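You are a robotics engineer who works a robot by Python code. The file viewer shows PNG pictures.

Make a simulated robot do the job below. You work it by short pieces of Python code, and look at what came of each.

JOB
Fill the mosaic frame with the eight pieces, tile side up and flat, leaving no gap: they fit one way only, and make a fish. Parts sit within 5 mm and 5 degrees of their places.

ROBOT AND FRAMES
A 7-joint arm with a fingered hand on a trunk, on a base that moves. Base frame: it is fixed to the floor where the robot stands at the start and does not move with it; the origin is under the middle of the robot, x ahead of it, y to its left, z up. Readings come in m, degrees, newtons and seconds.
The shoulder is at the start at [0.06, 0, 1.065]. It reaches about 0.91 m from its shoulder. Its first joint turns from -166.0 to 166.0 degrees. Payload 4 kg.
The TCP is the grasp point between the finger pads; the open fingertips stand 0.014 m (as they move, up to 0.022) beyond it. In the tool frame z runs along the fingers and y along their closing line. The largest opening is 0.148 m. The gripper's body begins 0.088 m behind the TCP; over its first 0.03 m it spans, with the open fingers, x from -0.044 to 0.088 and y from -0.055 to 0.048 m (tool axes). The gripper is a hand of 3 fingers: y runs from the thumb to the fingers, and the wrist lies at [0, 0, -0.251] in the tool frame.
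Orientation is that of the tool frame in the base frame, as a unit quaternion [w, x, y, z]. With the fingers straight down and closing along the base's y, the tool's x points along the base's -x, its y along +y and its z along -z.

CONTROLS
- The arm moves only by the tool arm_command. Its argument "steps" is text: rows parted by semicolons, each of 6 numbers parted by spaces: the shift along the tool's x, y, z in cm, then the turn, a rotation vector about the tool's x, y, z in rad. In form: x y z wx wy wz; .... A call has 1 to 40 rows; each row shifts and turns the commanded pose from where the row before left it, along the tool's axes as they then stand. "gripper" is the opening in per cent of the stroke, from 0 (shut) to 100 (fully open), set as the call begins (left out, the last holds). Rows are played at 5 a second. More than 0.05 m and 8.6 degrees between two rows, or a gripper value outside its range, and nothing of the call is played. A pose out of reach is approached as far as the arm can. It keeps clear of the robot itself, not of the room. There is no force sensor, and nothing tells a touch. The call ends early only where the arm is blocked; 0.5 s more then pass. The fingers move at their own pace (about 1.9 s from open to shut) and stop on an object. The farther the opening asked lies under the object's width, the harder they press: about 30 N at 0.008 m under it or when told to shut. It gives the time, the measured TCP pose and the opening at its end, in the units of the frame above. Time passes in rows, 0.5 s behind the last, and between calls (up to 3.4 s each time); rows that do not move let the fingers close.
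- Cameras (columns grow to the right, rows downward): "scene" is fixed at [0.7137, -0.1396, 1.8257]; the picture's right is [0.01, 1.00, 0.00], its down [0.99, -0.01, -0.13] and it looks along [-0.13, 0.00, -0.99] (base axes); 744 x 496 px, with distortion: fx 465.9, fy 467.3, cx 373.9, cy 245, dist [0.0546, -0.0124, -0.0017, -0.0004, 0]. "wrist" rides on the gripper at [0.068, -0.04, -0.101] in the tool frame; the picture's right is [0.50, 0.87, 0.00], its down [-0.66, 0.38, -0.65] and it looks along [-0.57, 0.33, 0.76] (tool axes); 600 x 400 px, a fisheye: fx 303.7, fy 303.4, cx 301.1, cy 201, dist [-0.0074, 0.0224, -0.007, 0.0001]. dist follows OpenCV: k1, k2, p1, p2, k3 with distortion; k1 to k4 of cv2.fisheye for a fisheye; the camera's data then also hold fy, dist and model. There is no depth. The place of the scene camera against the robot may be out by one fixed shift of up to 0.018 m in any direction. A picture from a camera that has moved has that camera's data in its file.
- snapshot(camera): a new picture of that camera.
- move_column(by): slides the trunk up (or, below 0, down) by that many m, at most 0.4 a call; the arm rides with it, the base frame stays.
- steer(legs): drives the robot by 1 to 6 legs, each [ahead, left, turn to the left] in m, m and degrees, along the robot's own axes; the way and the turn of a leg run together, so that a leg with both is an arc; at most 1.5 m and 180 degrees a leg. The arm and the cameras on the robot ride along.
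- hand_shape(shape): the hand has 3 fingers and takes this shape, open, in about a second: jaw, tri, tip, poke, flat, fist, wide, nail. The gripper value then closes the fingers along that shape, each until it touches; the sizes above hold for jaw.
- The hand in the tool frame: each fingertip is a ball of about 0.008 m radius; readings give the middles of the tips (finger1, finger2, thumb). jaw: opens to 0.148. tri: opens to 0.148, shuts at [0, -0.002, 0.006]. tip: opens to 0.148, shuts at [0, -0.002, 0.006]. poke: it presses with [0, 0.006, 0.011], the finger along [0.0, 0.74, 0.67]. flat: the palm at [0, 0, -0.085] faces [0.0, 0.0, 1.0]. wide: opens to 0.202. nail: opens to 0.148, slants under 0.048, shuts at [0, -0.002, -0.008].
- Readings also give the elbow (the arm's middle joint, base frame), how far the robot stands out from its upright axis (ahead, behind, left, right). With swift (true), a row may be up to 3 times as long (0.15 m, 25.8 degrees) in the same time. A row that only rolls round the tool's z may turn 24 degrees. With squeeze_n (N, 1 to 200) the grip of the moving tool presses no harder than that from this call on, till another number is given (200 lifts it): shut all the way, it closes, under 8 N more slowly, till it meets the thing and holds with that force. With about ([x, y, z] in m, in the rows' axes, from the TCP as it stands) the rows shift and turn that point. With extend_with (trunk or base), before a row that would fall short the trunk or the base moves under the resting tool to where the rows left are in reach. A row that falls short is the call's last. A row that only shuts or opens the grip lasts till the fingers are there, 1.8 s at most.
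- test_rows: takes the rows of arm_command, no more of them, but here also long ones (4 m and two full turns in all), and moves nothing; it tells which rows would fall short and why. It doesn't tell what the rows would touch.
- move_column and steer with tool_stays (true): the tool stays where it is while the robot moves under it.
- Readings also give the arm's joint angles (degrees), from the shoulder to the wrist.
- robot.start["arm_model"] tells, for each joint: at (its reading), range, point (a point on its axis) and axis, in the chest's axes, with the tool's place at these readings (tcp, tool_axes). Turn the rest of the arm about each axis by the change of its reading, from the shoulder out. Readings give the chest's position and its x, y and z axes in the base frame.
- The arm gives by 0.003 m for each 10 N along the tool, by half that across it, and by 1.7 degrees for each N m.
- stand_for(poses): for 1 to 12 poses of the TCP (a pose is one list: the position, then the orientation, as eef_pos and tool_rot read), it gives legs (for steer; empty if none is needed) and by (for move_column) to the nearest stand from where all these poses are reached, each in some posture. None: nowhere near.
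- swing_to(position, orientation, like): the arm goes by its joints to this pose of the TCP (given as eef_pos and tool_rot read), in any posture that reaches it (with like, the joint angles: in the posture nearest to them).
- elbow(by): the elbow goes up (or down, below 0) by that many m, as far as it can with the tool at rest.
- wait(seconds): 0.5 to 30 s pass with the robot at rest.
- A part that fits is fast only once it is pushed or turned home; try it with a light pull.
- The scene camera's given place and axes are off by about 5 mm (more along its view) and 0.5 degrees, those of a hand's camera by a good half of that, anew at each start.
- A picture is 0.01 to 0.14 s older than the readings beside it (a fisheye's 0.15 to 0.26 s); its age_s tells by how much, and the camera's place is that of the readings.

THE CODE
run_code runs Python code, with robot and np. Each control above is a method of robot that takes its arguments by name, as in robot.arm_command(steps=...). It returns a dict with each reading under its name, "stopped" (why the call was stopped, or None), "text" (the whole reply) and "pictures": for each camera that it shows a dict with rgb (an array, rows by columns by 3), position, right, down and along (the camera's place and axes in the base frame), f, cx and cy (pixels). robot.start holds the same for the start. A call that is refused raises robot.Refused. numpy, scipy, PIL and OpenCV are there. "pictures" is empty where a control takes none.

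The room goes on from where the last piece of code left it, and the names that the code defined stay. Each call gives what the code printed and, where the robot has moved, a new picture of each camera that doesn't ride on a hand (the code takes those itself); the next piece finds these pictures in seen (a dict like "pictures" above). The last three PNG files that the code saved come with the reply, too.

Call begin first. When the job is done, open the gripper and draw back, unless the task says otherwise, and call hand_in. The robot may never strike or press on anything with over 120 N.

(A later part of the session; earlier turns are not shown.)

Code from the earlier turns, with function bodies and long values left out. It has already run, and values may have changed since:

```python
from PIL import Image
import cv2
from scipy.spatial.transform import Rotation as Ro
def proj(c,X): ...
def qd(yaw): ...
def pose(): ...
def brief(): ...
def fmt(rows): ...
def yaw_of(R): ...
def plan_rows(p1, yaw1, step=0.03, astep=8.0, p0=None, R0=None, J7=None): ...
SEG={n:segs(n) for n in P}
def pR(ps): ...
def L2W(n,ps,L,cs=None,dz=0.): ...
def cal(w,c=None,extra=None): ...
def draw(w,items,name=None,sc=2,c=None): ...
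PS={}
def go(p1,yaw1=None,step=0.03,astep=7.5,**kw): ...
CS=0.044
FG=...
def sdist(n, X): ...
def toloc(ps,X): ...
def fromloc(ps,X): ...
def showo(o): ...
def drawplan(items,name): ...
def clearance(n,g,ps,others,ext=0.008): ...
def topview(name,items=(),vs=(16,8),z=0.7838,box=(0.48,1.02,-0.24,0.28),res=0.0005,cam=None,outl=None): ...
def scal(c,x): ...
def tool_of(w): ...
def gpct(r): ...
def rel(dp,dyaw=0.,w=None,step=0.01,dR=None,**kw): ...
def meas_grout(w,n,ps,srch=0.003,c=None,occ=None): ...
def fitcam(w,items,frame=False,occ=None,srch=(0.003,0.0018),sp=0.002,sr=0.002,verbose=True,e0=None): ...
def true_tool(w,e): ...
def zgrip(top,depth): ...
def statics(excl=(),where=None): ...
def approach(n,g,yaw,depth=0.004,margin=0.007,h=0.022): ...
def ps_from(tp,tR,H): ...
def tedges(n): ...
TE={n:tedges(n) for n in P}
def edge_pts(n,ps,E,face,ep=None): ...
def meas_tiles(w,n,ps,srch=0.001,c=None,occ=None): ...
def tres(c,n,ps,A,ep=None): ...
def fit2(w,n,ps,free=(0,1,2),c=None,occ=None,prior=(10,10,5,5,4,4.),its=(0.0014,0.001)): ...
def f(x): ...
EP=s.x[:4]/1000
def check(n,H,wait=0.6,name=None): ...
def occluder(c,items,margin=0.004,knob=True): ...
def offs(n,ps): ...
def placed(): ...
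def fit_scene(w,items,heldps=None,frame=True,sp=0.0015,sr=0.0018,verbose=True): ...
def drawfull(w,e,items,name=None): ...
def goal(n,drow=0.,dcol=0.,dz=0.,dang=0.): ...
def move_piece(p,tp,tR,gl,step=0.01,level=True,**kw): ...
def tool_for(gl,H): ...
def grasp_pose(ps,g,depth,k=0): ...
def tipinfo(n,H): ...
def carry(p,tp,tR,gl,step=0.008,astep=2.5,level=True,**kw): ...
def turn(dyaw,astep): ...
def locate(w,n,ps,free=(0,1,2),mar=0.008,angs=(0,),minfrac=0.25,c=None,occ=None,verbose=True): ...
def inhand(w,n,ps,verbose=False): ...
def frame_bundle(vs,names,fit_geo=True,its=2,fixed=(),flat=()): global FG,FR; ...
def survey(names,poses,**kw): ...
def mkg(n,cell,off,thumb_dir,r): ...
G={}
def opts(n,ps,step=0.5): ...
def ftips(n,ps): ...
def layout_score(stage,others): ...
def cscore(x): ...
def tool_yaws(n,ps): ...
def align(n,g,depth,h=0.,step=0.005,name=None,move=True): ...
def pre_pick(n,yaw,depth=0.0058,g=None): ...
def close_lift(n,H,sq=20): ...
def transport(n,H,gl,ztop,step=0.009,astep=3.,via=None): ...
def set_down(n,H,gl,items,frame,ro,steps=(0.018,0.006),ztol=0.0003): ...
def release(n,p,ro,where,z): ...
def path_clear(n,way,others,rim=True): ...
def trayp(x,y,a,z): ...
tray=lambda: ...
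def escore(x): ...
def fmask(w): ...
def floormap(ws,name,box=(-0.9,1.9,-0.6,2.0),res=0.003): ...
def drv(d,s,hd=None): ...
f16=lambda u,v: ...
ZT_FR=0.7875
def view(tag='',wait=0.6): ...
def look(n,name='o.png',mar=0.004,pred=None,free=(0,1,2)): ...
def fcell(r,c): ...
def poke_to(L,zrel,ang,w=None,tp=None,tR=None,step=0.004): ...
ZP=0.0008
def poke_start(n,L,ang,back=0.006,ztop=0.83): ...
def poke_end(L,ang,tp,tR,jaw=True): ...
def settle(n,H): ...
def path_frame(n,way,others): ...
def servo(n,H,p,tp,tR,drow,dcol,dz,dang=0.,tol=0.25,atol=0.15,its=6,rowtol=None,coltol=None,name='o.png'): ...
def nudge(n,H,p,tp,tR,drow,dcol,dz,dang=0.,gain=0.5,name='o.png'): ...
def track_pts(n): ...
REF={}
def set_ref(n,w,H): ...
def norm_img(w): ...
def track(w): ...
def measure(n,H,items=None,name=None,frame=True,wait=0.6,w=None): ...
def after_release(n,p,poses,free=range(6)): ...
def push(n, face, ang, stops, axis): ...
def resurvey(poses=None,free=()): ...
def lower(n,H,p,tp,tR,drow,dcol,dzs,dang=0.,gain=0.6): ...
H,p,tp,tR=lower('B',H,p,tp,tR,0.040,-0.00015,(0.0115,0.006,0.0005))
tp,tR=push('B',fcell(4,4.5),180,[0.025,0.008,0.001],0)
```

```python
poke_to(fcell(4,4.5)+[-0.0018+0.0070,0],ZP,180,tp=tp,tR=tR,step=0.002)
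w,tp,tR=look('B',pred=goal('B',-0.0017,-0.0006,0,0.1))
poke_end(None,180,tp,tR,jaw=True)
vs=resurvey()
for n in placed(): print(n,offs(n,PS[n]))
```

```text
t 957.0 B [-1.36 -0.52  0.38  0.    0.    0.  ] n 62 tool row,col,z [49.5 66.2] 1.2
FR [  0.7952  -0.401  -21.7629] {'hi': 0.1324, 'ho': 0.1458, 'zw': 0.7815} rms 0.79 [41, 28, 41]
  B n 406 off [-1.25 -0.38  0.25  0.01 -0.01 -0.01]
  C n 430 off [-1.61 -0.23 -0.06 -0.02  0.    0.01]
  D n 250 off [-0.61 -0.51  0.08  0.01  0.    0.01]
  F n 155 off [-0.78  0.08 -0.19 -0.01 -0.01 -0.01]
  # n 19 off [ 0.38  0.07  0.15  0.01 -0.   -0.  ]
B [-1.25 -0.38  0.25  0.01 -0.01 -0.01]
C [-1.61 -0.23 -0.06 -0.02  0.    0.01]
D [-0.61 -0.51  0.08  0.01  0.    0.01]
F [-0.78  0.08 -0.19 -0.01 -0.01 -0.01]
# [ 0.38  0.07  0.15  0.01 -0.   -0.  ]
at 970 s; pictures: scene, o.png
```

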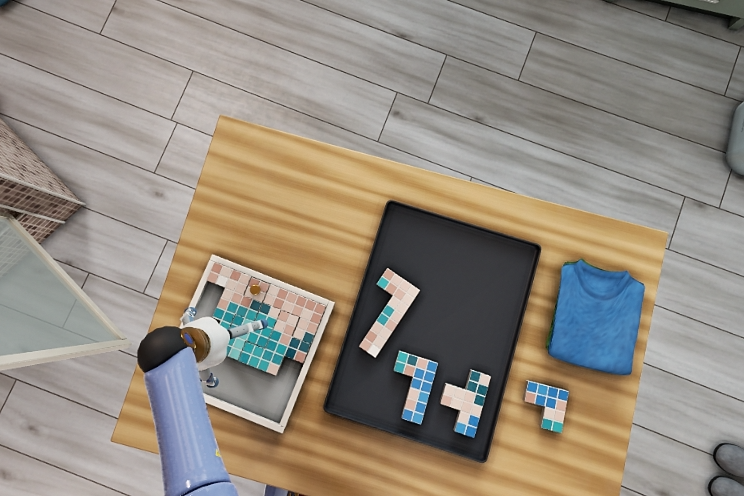

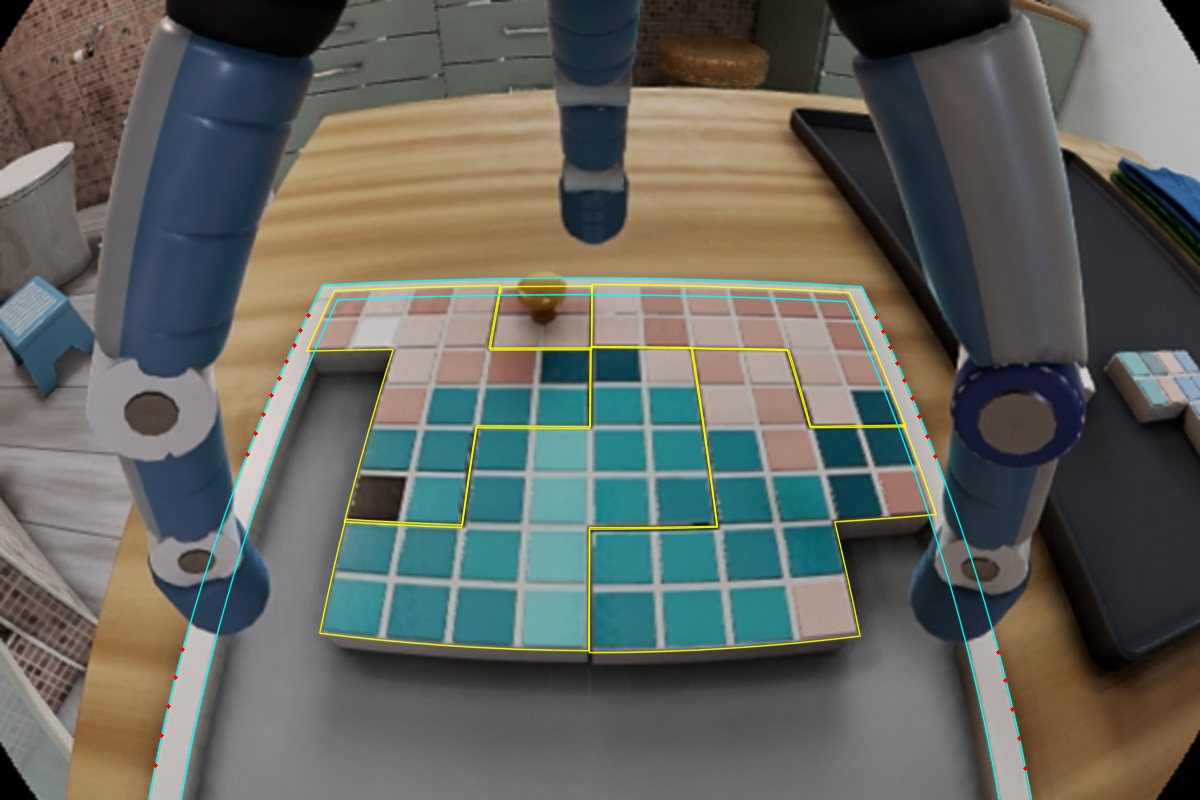

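```python
n='A'; print(clearance(n,G[n],PS[n],statics()))
cA=fromloc(PS['A'],G['A']['c'])
go([0.80,-0.2,0.88],60)
print(robot.test_rows(steps=fmt(plan_rows([*cA,0.783],10.2,step=0.05,astep=8)))['text'][:600])
go([*cA,0.87],10.2,gripper=gpct(0.042)); brief()
w=view(); p=locate(w,n,PS[n],(0,1,2)); PS[n]=p; draw(w,[(n,p,(255,255,0))],'o.png');
```

```text
0.10112834513511768
every row is in reach
fingertips at the last pose, as now bent (base frame): [[0.616, -0.03, 0.777], [0.756, -0.005, 0.777], [0.708, -0.138, 0.777]]
t 974.0 p [ 0.6925 -0.0556  0.8709] yaw 10.33 z-axis [ 0.002 -0.002 -1.   ] open 0.0596 J [0.3, 77.0, 6.3, 21.8, -6.2, 81.4, 65.9] base [1.3903, -0.2461, 164.2] chest [1.3894, -0.2443, 1.0947]
 locate A ncc 0.88 vis 0.59 n 55 score 31 [1.78 0.3  0.1  0.   0.   0.  ] rms 0.87
at 975 s; pictures: scene, o.png
```

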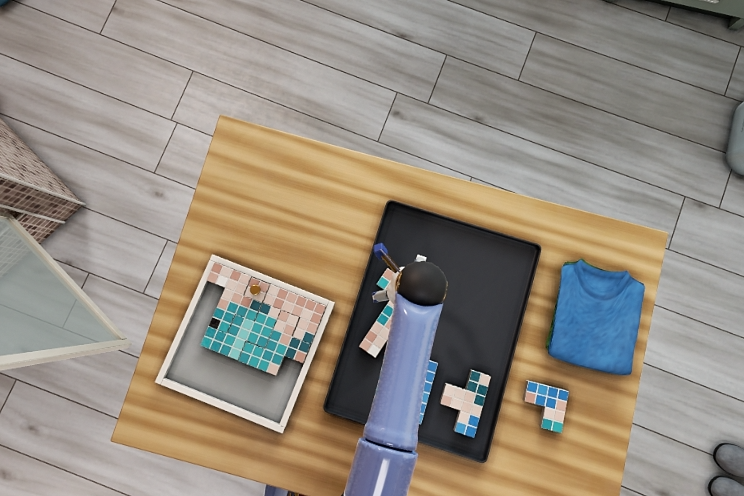

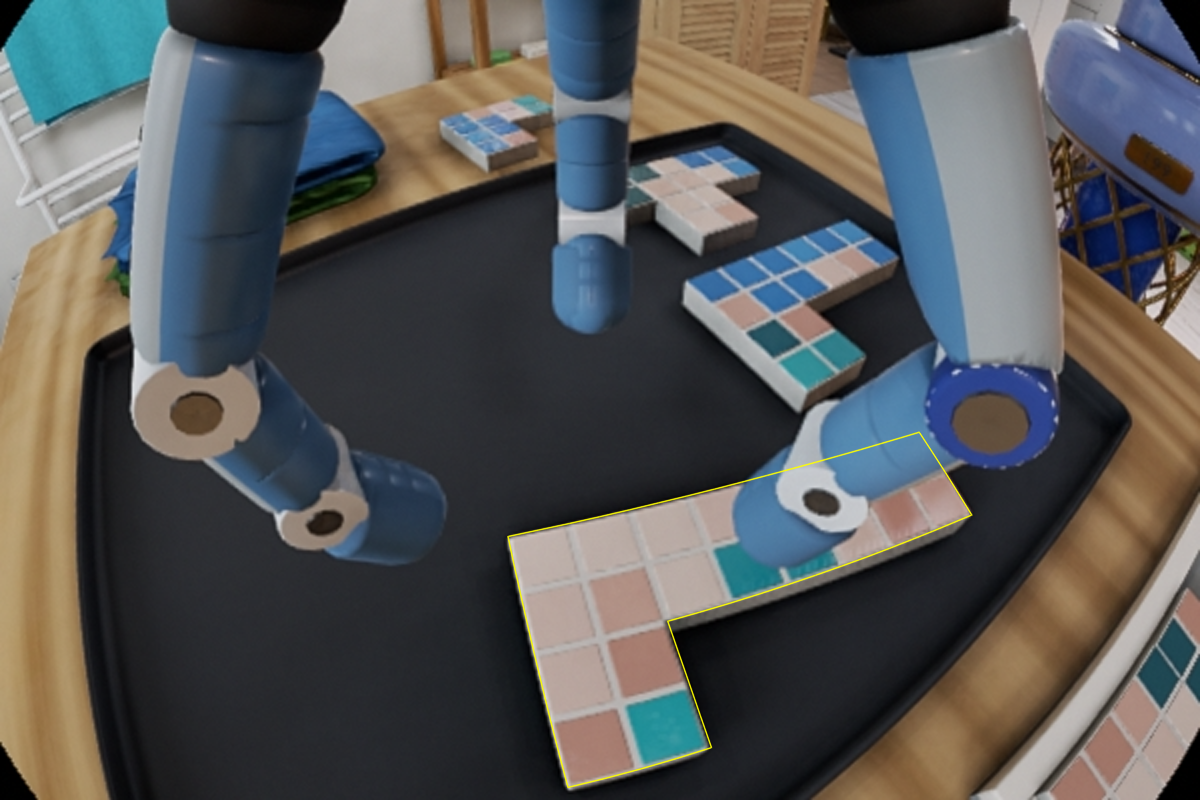

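```python
H=pre_pick('A',10.2,0.0056); brief()
```

```text
locate A ncc 0.68 vis 0.69 n 74 score 50 [-1.53  1.39 -0.1   0.67  0.    0.  ] rms 0.78
  corr [-1.   1.  -7.1] [-0.01  0.02  0.31]
 locate A ncc 0.66 vis 0.69 n 77 score 47 [-1.09 -0.31 -0.05  0.19  0.    0.  ] rms 1.11
  corr [ 0.8 -0.1 -0.1] [0.06 0.04 0.38]
 locate A ncc 0.69 vis 0.69 n 78 score 48 [-1.1   0.15 -0.11  1.45  0.    0.  ] rms 1.10
  corr [ 1.  -0.1  0.2] [ 0.08  0.05 -0.07]
 locate A ncc 0.69 vis 0.69 n 79 score 49 [-0.56  0.38 -0.05  1.3   0.    0.  ] rms 1.09
  corr [  0.1  -0.  -17.6] [ 0.03  0.02 -0.09]
 locate A ncc 0.76 vis 0.71 n 71 score 44 [-1.96 -0.66 -0.11  0.44  0.    0.  ] rms 1.11
  corr [-0.2  0.   0. ] [-0.19 -0.22  0.29]
[[0.036, 0.0209, 0.0054], [-0.0355, 0.0218, 0.0058], [0.0004, -0.0424, 0.0057]]
t 982.3 p [ 0.6944 -0.0591  0.7833] yaw 9.87 z-axis [-0.005  0.006 -1.   ] open 0.0674 J [0.0, 83.2, 5.6, 24.6, -6.0, 72.2, 66.6] base [1.3902, -0.2461, 164.2] chest [1.3895, -0.2443, 1.0948]
at 982 s; pictures: scene, o.png
```

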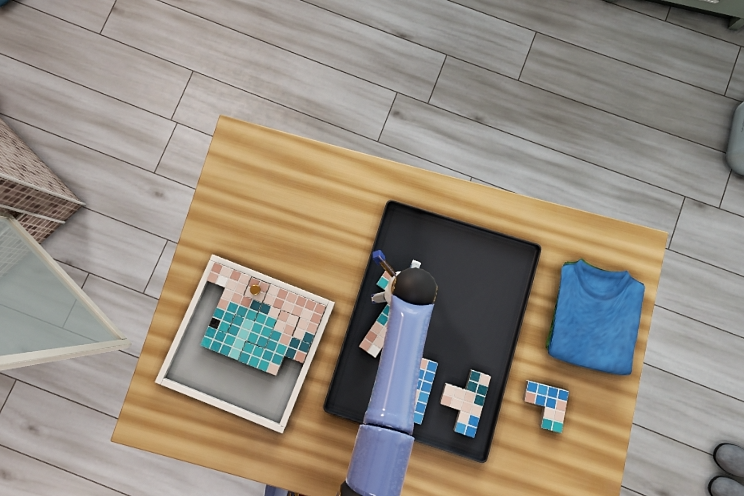

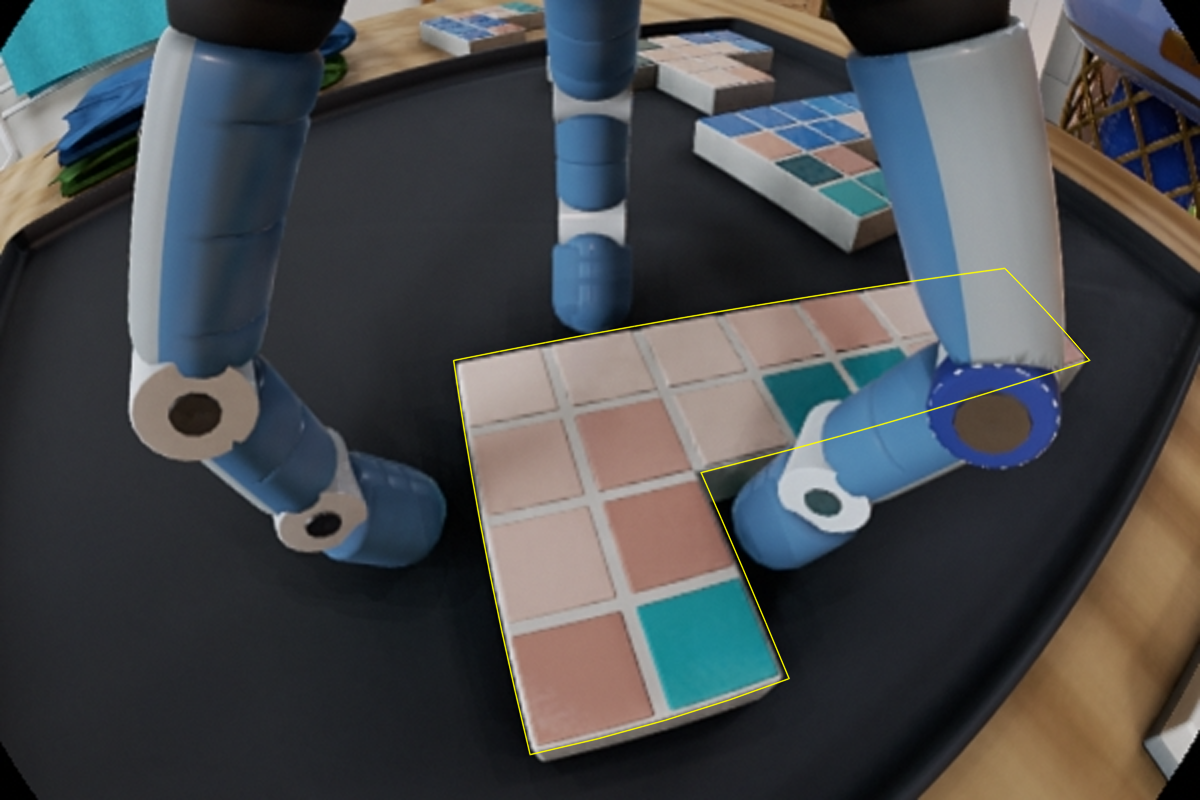

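```python
H,w,p=close_lift('A',H)
```

```text
t 985.6 in hand [-30.5 -37.6  -3.1] slip [ 0.62  0.31 -1.9 ] [ 0.47  1.02 -0.02] tilt [-0.57  0.98] z 0.7856 open 0.0507
  tips: cells [[1.25, 4.09], [2.11, 3.22], [0.9, 2.87]] under top [8.  8.1 8.6] from face [4.8 5.6 5.1] r [31.8 31.2 32.5]
 t 987.6 in hand [-30.6 -37.8  -2.7] slip [-0.12 -0.13  0.39] [ 0.36 -0.07  0.35] tilt [-0.14  1.35] z 0.7884 open 0.0506
 t 991.6 in hand [-30.5 -38.7  -2.3] slip [ 0.13 -0.97  0.45] [ 0.48 -0.35 -0.25] tilt [0.43 1.55] z 0.7880 open 0.0502
 t 995.6 in hand [-30.5 -38.8  -2.1] slip [-0.02 -0.12  0.17] [ 0.21 -0.01  0.44] tilt [0.56 1.72] z 0.7878 open 0.0501
 t 999.6 in hand [-30.4 -38.9  -2.1] slip [ 0.05 -0.07 -0.02] [ 0.01  0.03 -0.11] tilt [0.54 1.75] z 0.7878 open 0.0501
  tips: cells [[1.23, 4.09], [2.12, 3.22], [0.91, 2.89]] under top [9.  7.7 8.7] from face [4.6 5.9 4.7] r [31.5 30.4 32.9]
at 1000 s; pictures: scene, o.png
```

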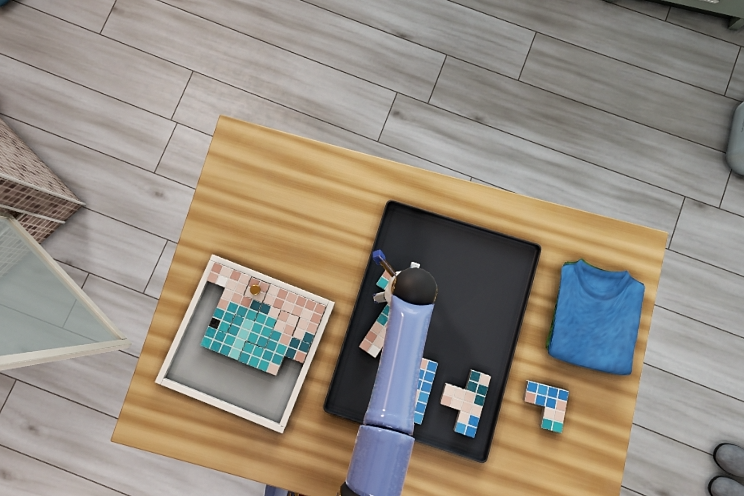

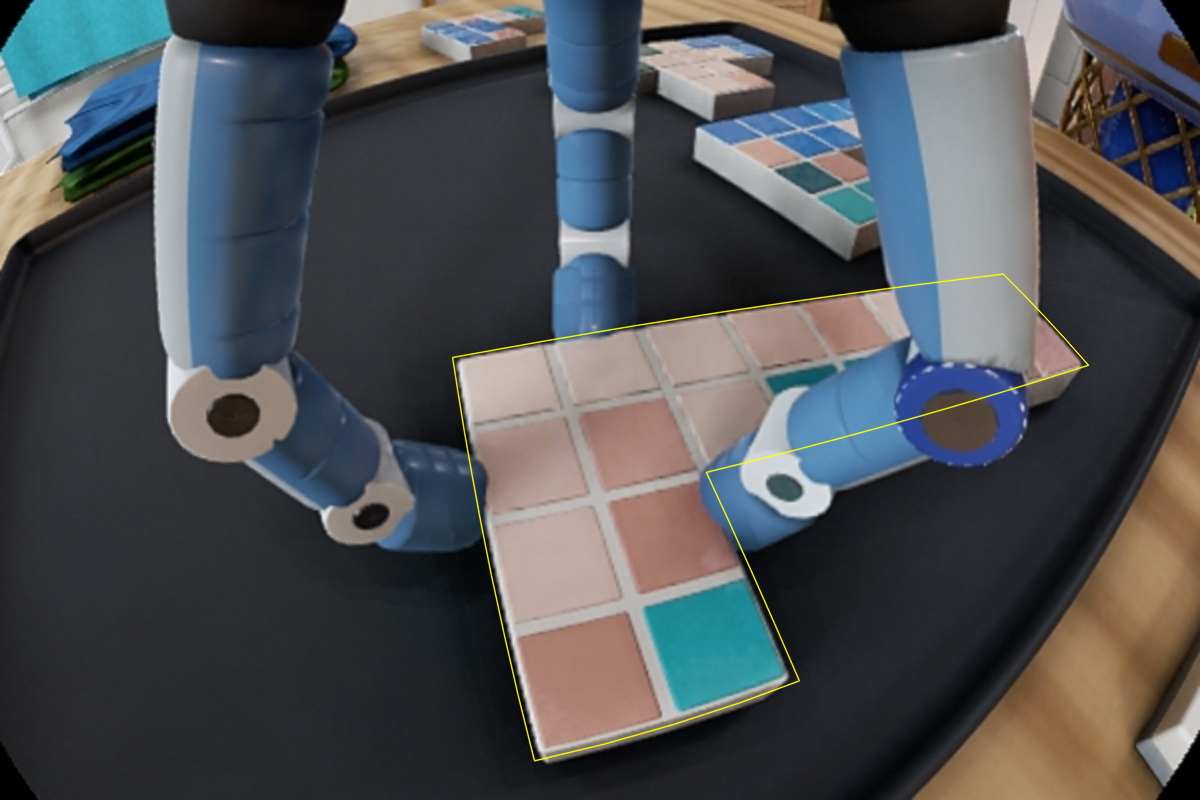

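```python
def drawtiles(w,n,ps,box=None,sc=4,name='z.png',c=None):
    c=c or cal(w); im=cv2.resize(w['rgb'],None,fx=sc,fy=sc,interpolation=cv2.INTER_CUBIC)
    E=TE[n]; R=pR(ps); N=np.c_[E[:,2:4],np.zeros(len(E))]@R.T
    vd=c['position']-L2W(n,ps,E[:,:2]); face=(vd*N).sum(1)/np.linalg.norm(vd,axis=1)
    for u in proj(c,edge_pts(n,ps,E,face)): cv2.circle(im,tuple(np.round(((u+.5)*sc-.5)*8).astype(int)),12,(255,0,0),-1,cv2.LINE_AA,3)
    im=np.ascontiguousarray(np.rot90(im,2))
    if box: im=im[box[1]*sc//2:box[3]*sc//2,box[0]*sc//2:box[2]*sc//2]
    Image.fromarray(im).save(name)
rel([0,0,0.012],step=0.003)
H,w,p=settle('A',H); H,w,p=check('A',H,wait=3)
p1,A1,sd=fit2(w,'A',p,range(6)); print(len(A1),sd.round(2)); tipinfo('A',H)
drawtiles(w,'A',p,(400,240,1130,800))
```

```text
t 1003.0 in hand [-30.5 -39.   -2. ] slip [-0.01 -0.06  0.07] [-0.07 -0.01 -0.37] tilt [0.43 1.61] z 0.8016 open 0.0504
 t 1006.0 in hand [-31.  -38.9  -1.4] slip [-0.57  0.04  0.61] [-0.28 -0.53 -0.06] tilt [0.7  1.08] z 0.8010 open 0.0502
60 [0.1  0.1  0.08 0.17 0.17 0.13]
  tips: cells [[1.21, 4.11], [2.1, 3.21], [0.89, 2.9]] under top [7.2 7.3 7.7] from face [5.3 5.2 5.1] r [31.7 31.  32.9]
at 1006 s; pictures: scene, z.png
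```

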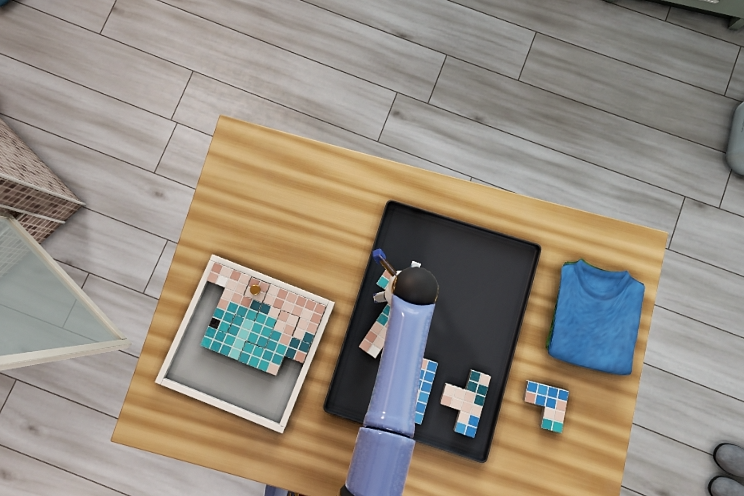

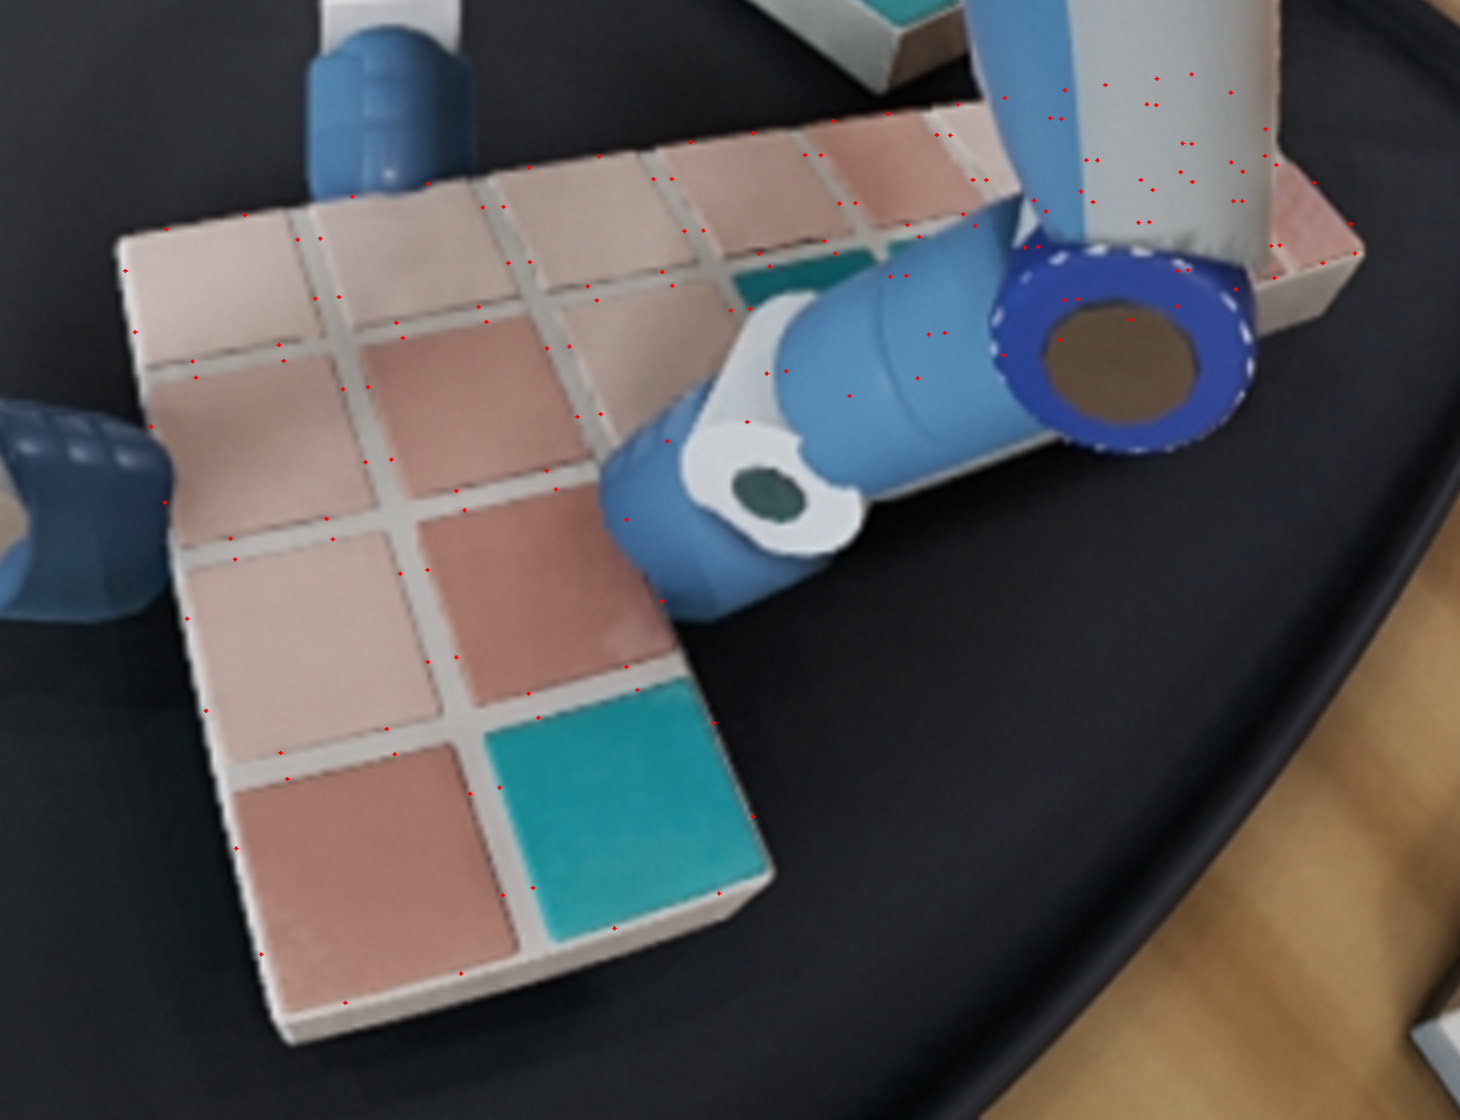

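```python
set_ref('A',w,H); print(EP)
glA=goal('A',0.036,-0.00025)
def knob_clear(n,H,gl,ztop):
    p0,R0=pose(); tp,tR=tool_for(np.r_[gl[:3],ztop,0,0],H); rows=plan_rows(tp,yaw_of(tR),0.009,3.); turn=-np.degrees(sum(r[5] for r in rows)); m=1
    for s in np.linspace(0,1,60):
        ps=ps_from(p0+(tp-p0)*s,qd(yaw_of(R0)+turn*s),H); m=min(m,sdist(n,toloc(ps,PS['#'][None,:2]))[0].min())
    return turn,m
t_,m_=knob_clear('A',H,glA,0.82); print(t_,m_)
assert m_>0.03
transport('A',H,glA,0.82)
H,w,p,tp,tR=measure('A',H,name='o.png')
```

```text
[ 0.00130281  0.00046753  0.00096275 -0.00022819]
193.11998793216975 0.022611571818302575
Traceback (most recent call last):
  File "code109", line 9, in <module>
    assert m_>0.03
           ^^^^^^^
AssertionError
at 1006 s; pictures: none, as the robot has not moved
```

```python
via=goal('A',0.085,0.06)
t_,m_=knob_clear('A',H,via,0.82); print(t_,m_)
assert m_>0.04
transport('A',H,via,0.82)
print(knob_clear('A',H,glA,0.82))
transport('A',H,glA,0.82)
H,w,p,tp,tR=measure('A',H,name='o.png')
```

```text
193.11998793216975 0.07810240295191373
 rows 65 turn 193.1
t 1021.3 p [ 0.9165 -0.4985  0.8203] yaw -156.93 z-axis [ 0.005 -0.003 -1.   ] open 0.0501 J [-18.1, 56.3, 44.8, 95.5, -49.4, 50.2, -45.0] base [1.3902, -0.2461, 164.2] chest [1.3883, -0.2429, 1.0945]
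(np.float64(-0.0792686164806364), np.float64(0.08725039942295136))
 rows 9 turn -0.1
t 1023.6 p [ 0.8454 -0.5373  0.8179] yaw -156.93 z-axis [-0.004 -0.001 -1.   ] open 0.0501 J [-24.6, 66.0, 44.3, 72.3, -47.6, 59.9, -54.1] base [1.3902, -0.2461, 164.2] chest [1.3884, -0.2431, 1.0945]
  (refit, ncc 0.48)
 scene {'B': 2, 'C': 95, 'D': 71, '#': 2} frame 4 e [-0.1 -1.1  0.3 -0.1 -0.9 -0.3] rms 0.77 sd [0.14 0.16 0.13]
 t 1024.2 A off [34.71 -2.07  0.08 30.72  0.5  -0.84] slip [ 0.28  0.09 -0.23] [0.06 0.83 0.03] ncc 0.48
at 1024 s; pictures: scene, o.png
```

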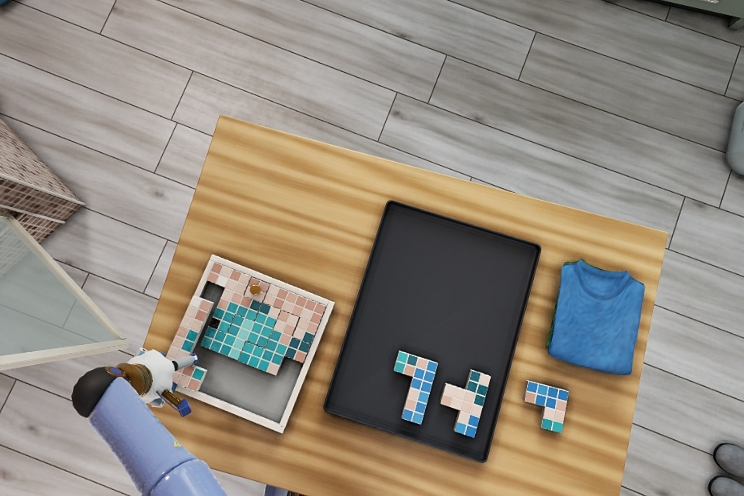

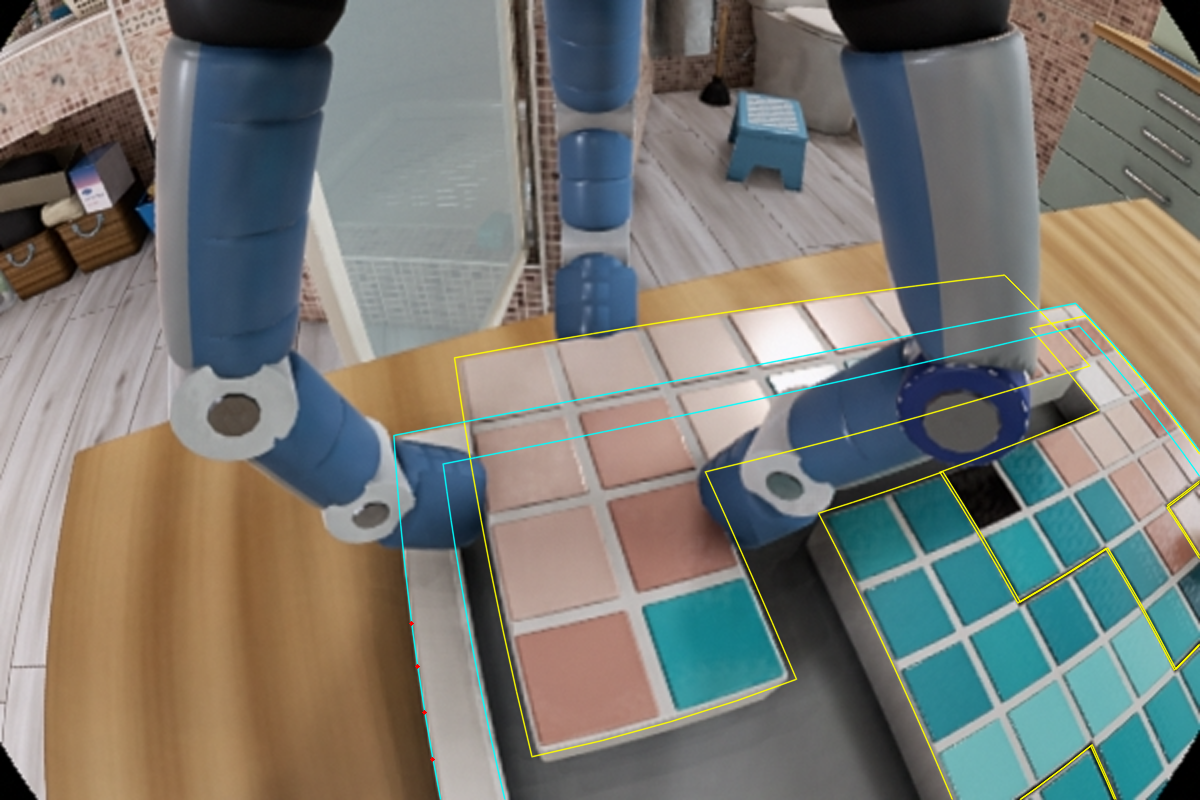

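```python
pt,Ht,ncc=track(w); H0=REF['H']
print('track slip',((Ht[0]-H0[0])*1000).round(2),np.degrees((H0[1].inv()*Ht[1]).as_rotvec()).round(2),ncc)
pr_=ps_from(*tool_of(w),H0)
drawtiles(w,'A',pr_,(400,240,1130,800))
for st in (pr_,pt,ps_from(*tool_of(w),H)):
    q,A_,sd=fit2(w,'A',st,range(6),its=(0.001,0.001)); tp_,tR_=tool_of(w); Hq=(tR_.inv().apply([q[0],q[1],q[3]]-tp_),tR_.inv()*Ro.from_matrix(pR(q)))
    r_=tres(cal(w),'A',q,A_); print(len(A_),'rms',np.sqrt(np.mean(r_**2)).round(2),((Hq[0]-H0[0])*1000).round(2),np.degrees((H0[1].inv()*Hq[1]).as_rotvec()).round(2)); tipinfo('A',Hq)
```

```text
track slip [-0.91  2.41  3.32] [ 2.3  -1.62  1.52] 0.48285846581084646
54 rms 1.58 [ 0.2   0.06 -0.14] [ 0.01  0.76 -0.02]
  tips: cells [[1.23, 4.1], [2.09, 3.22], [0.89, 2.9]] under top [7.8 6.3 7.1] from face [5.3 4.6 5. ] r [31.5 30.  33.1]
49 rms 1.17 [-0.17  0.86  0.96] [0.46 0.02 0.46]
  tips: cells [[1.23, 4.1], [2.08, 3.21], [0.87, 2.9]] under top [7.2 5.9 5.9] from face [5.  4.  5.2] r [31.5 30.  33.1]
53 rms 1.04 [ 0.27  0.09 -0.22] [0.06 0.82 0.03]
  tips: cells [[1.24, 4.1], [2.09, 3.22], [0.89, 2.9]] under top [7.9 6.4 7.2] from face [5.2 4.7 5.1] r [31.5 30.  33.1]
at 1024 s; pictures: z.png
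```

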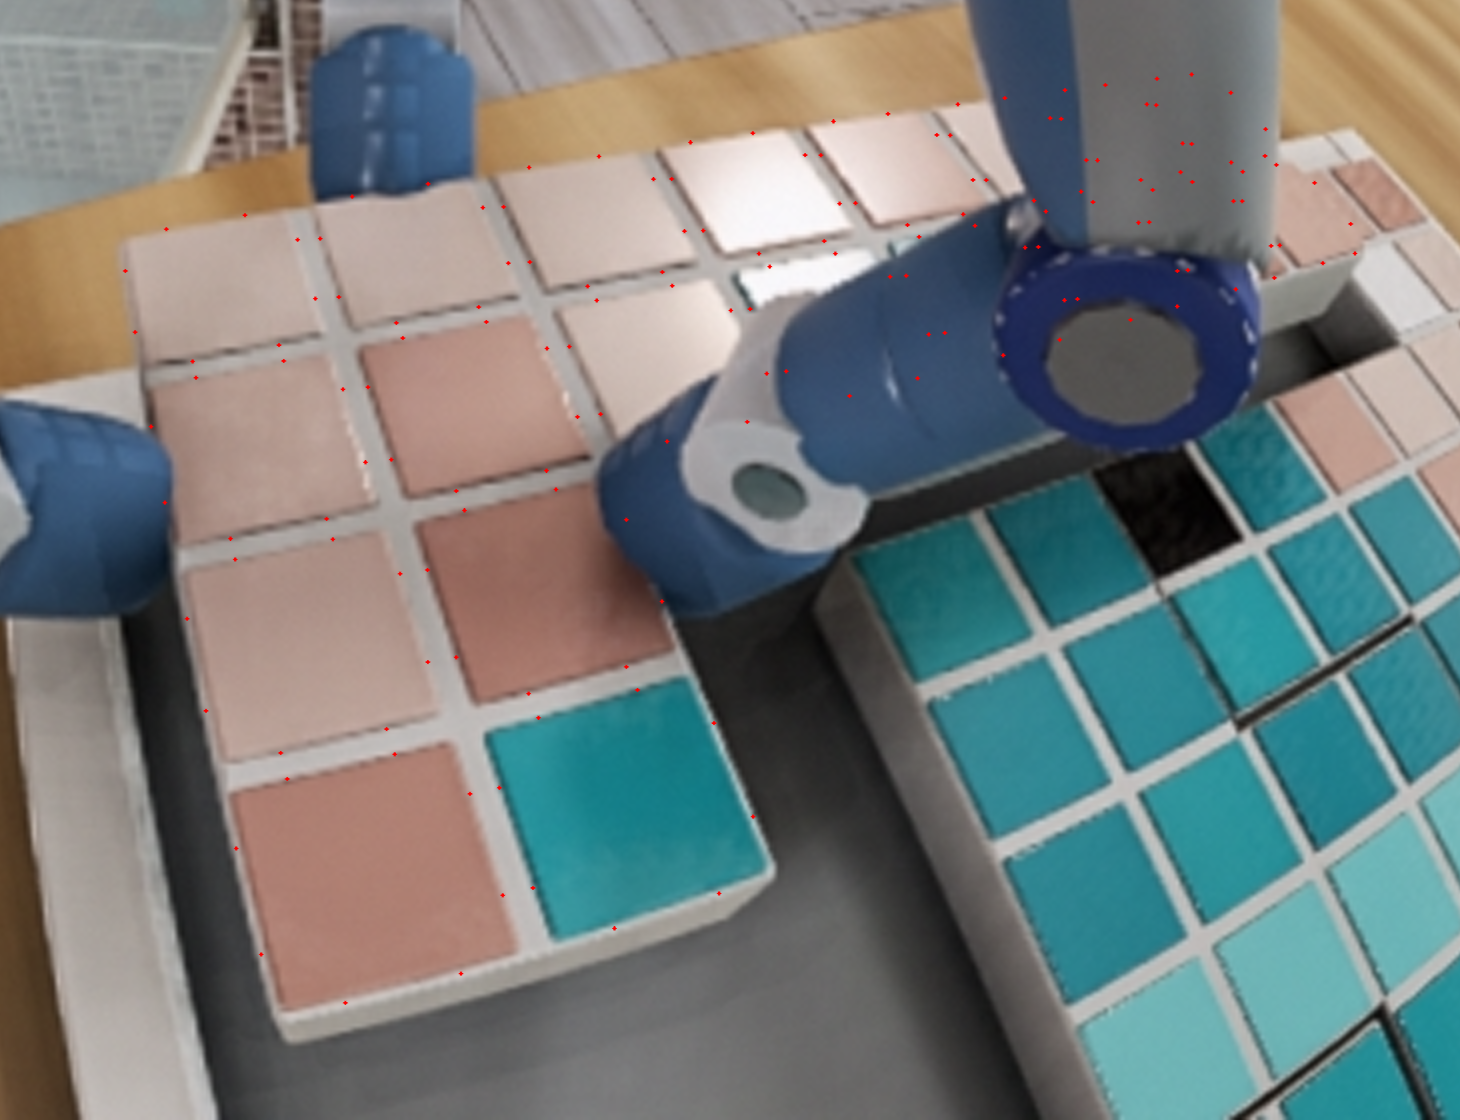

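```python
def Hmix(Ha,Hb,t=0.5): return (Ha[0]*(1-t)+Hb[0]*t, Ha[1]*Ro.from_rotvec((Ha[1].inv()*Hb[1]).as_rotvec()*t))
H=Hmix(REF['H'],H); set_ref('A',w,H)
H,w,p,tp,tR=measure('A',H,w=w)
carry(p,tp,tR,goal('A',0.036,-0.00025,0.020),step=0.003,level=True)
H,w,p,tp,tR=measure('A',H,name='o.png')
H,p,tp,tR=servo('A',H,p,tp,tR,0.036,-0.00025,0.018,0.0,rowtol=2,coltol=0.3,atol=0.2,its=4)
```

```text
scene {'B': 2, 'C': 95, 'D': 71, '#': 2} frame 4 e [-0.1 -1.1  0.3 -0.1 -0.9 -0.3] rms 0.77 sd [0.14 0.16 0.13]
 t 1024.2 A off [34.58 -2.13  0.06 30.61  0.13 -0.66] slip [ 0. -0. -0.] [-0.  0. -0.] ncc 1.00
 scene {'B': 3, 'C': 85, 'D': 62} frame 2 e [-0.2 -0.7  0.9 -2.   0.5 -0.3] rms 0.77 sd [0.14 0.15 0.15]
 t 1025.9 A off [35.88 -0.69  0.09 19.71  0.01 -0.25] slip [-0.02  0.01  0.03] [ 0.02 -0.03  0.01] ncc 1.00
 scene {'B': 3, 'C': 85, 'D': 62} frame 2 e [ 0.2 -1.1  0.7 -1.5 -0.7  0.2] rms 0.79 sd [0.14 0.15 0.15]
 t 1027.2 A off [36.19  0.09  0.11 18.02 -0.02 -0.26] slip [-0.01  0.    0.01] [-0. -0.  0.] ncc 1.00
 scene {'B': 3, 'C': 85, 'D': 61} frame 2 e [ 0.3 -1.1  0.7 -1.8 -0.8  0.6] rms 0.79 sd [0.14 0.15 0.15]
 t 1028.1 A off [36.07 -0.09  0.09 18.13 -0.04 -0.26] slip [-0. -0. -0.] [-0.  0. -0.] ncc 1.00
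at 1028 s; pictures: scene, o.png
```

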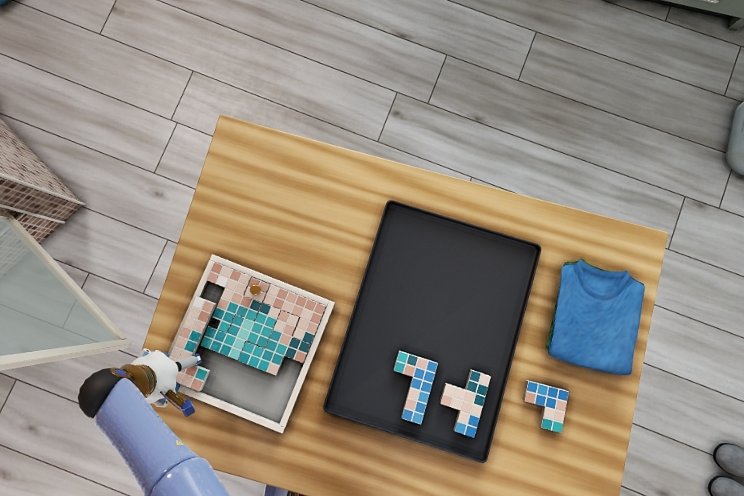

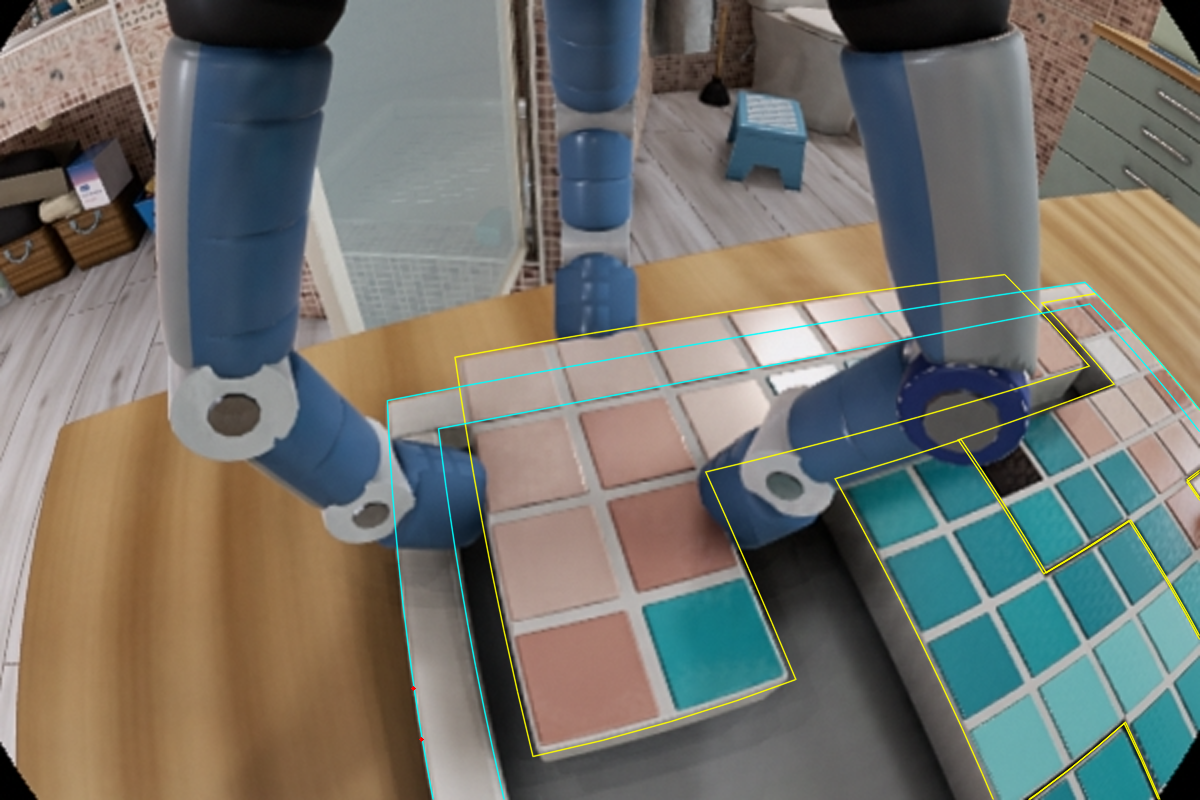

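```python
H,p,tp,tR=lower('A',H,p,tp,tR,0.036,-0.0006,(0.012,))
print('tcp z',tp[2],(tp[2]-0.0127-FG['zw'])*1000)
```

```text
scene {'B': 4, 'C': 77, 'D': 58} frame 4 e [ 0.1 -0.9  0.4 -1.6 -1.6 -0.2] rms 0.78 sd [0.15 0.13 0.13]
 t 1030.0 A off [36.81 -0.91  0.69 12.53  0.48 -0.42] slip [ 0.09  0.24 -0.25] [-0.03  0.49  0.58] ncc 0.97
tcp z 0.797724254436251 3.5081934743661503
at 1030 s; pictures: scene, o.png
```

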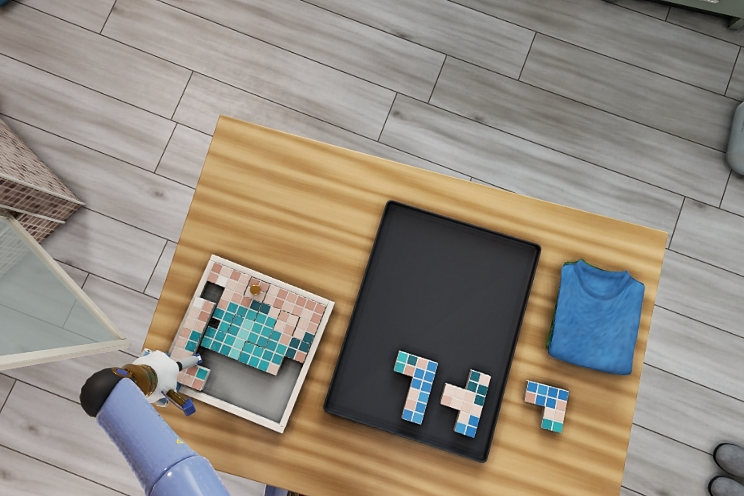

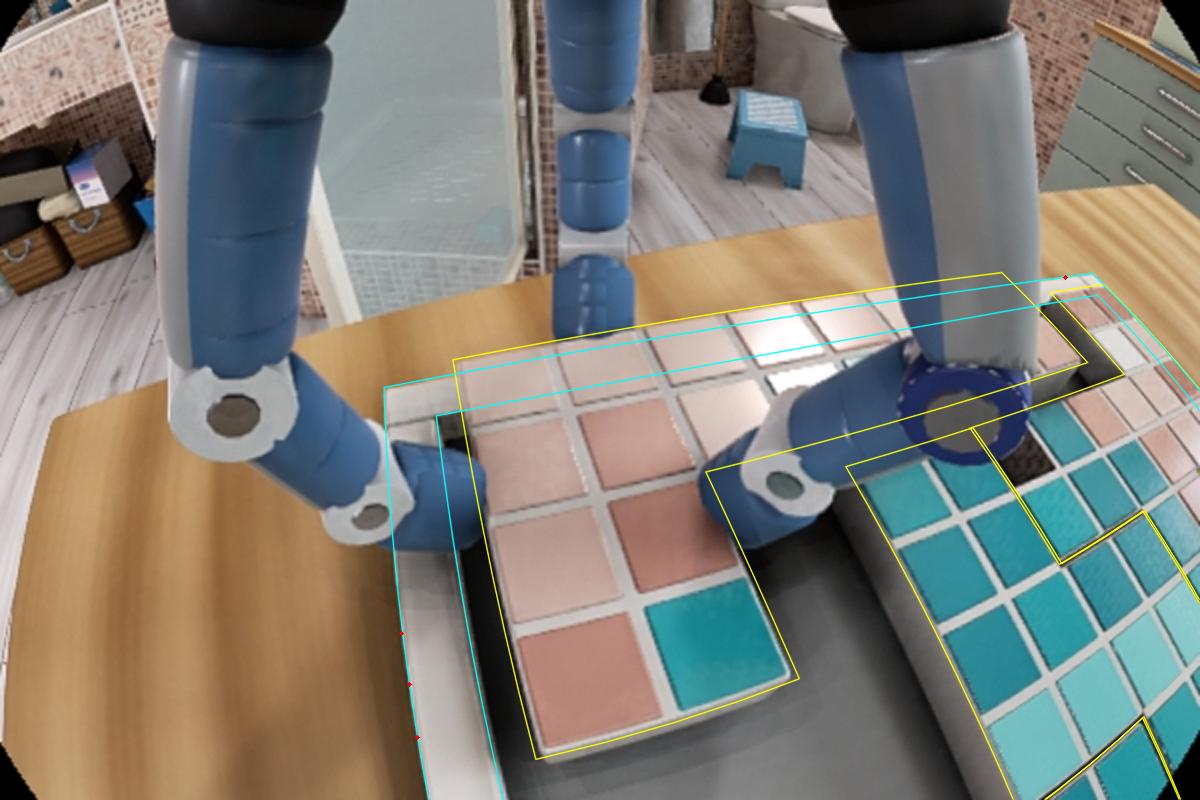

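```python
def zoom(w,box,sc=6,name='z.png',lines=None,gam=1.0):
    im=cv2.resize(w['rgb'],None,fx=sc,fy=sc,interpolation=cv2.INTER_CUBIC)
    im=((im/255.)**gam*255).astype(np.uint8)
    c=cal(w,extra=w.get('e',np.zeros(6)))
    for X,col in lines or []:
        for u in proj(c,X): cv2.circle(im,tuple(np.round(((u+.5)*sc-.5)*8).astype(int)),10,col,-1,cv2.LINE_AA,3)
    im=np.ascontiguousarray(np.rot90(im,2)); im=im[box[1]*sc//2:box[3]*sc//2,box[0]*sc//2:box[2]*sc//2]
    Image.fromarray(im).save(name)
def rim(n,ps,dz=0.,k=4):
    o=[]
    for m,d in SEG[n][1]:
        tv=np.array([-d[1],d[0]]); o.append(m-d*0.0007/CS+np.linspace(-.25,.25,k,endpoint=False)[:,None]*tv)
    X=L2W(n,ps,np.vstack(o)); return X+pR(ps)[:,2]*dz
H,w,p,tp,tR=measure('A',H)
zoom(w,(780,250,1200,560),lines=[(rim('A',p,-0.0005),(255,255,0)),(rim('A',p,-0.015),(255,0,0)),(rim('D',PS['D']),(0,255,0)),(rim('C',PS['C']),(0,255,0))],gam=0.6)
```

```text
scene {'B': 4, 'C': 77, 'D': 56} frame 3 e [ 0.  -0.9  0.4 -1.9 -1.5 -0.1] rms 0.81 sd [0.15 0.14 0.15]
 t 1030.6 A off [36.79 -0.85  0.64 12.53  0.37 -0.35] slip [-0.   -0.07  0.04] [-0.03 -0.11 -0.06] ncc 0.97
at 1031 s; pictures: scene, z.png
```

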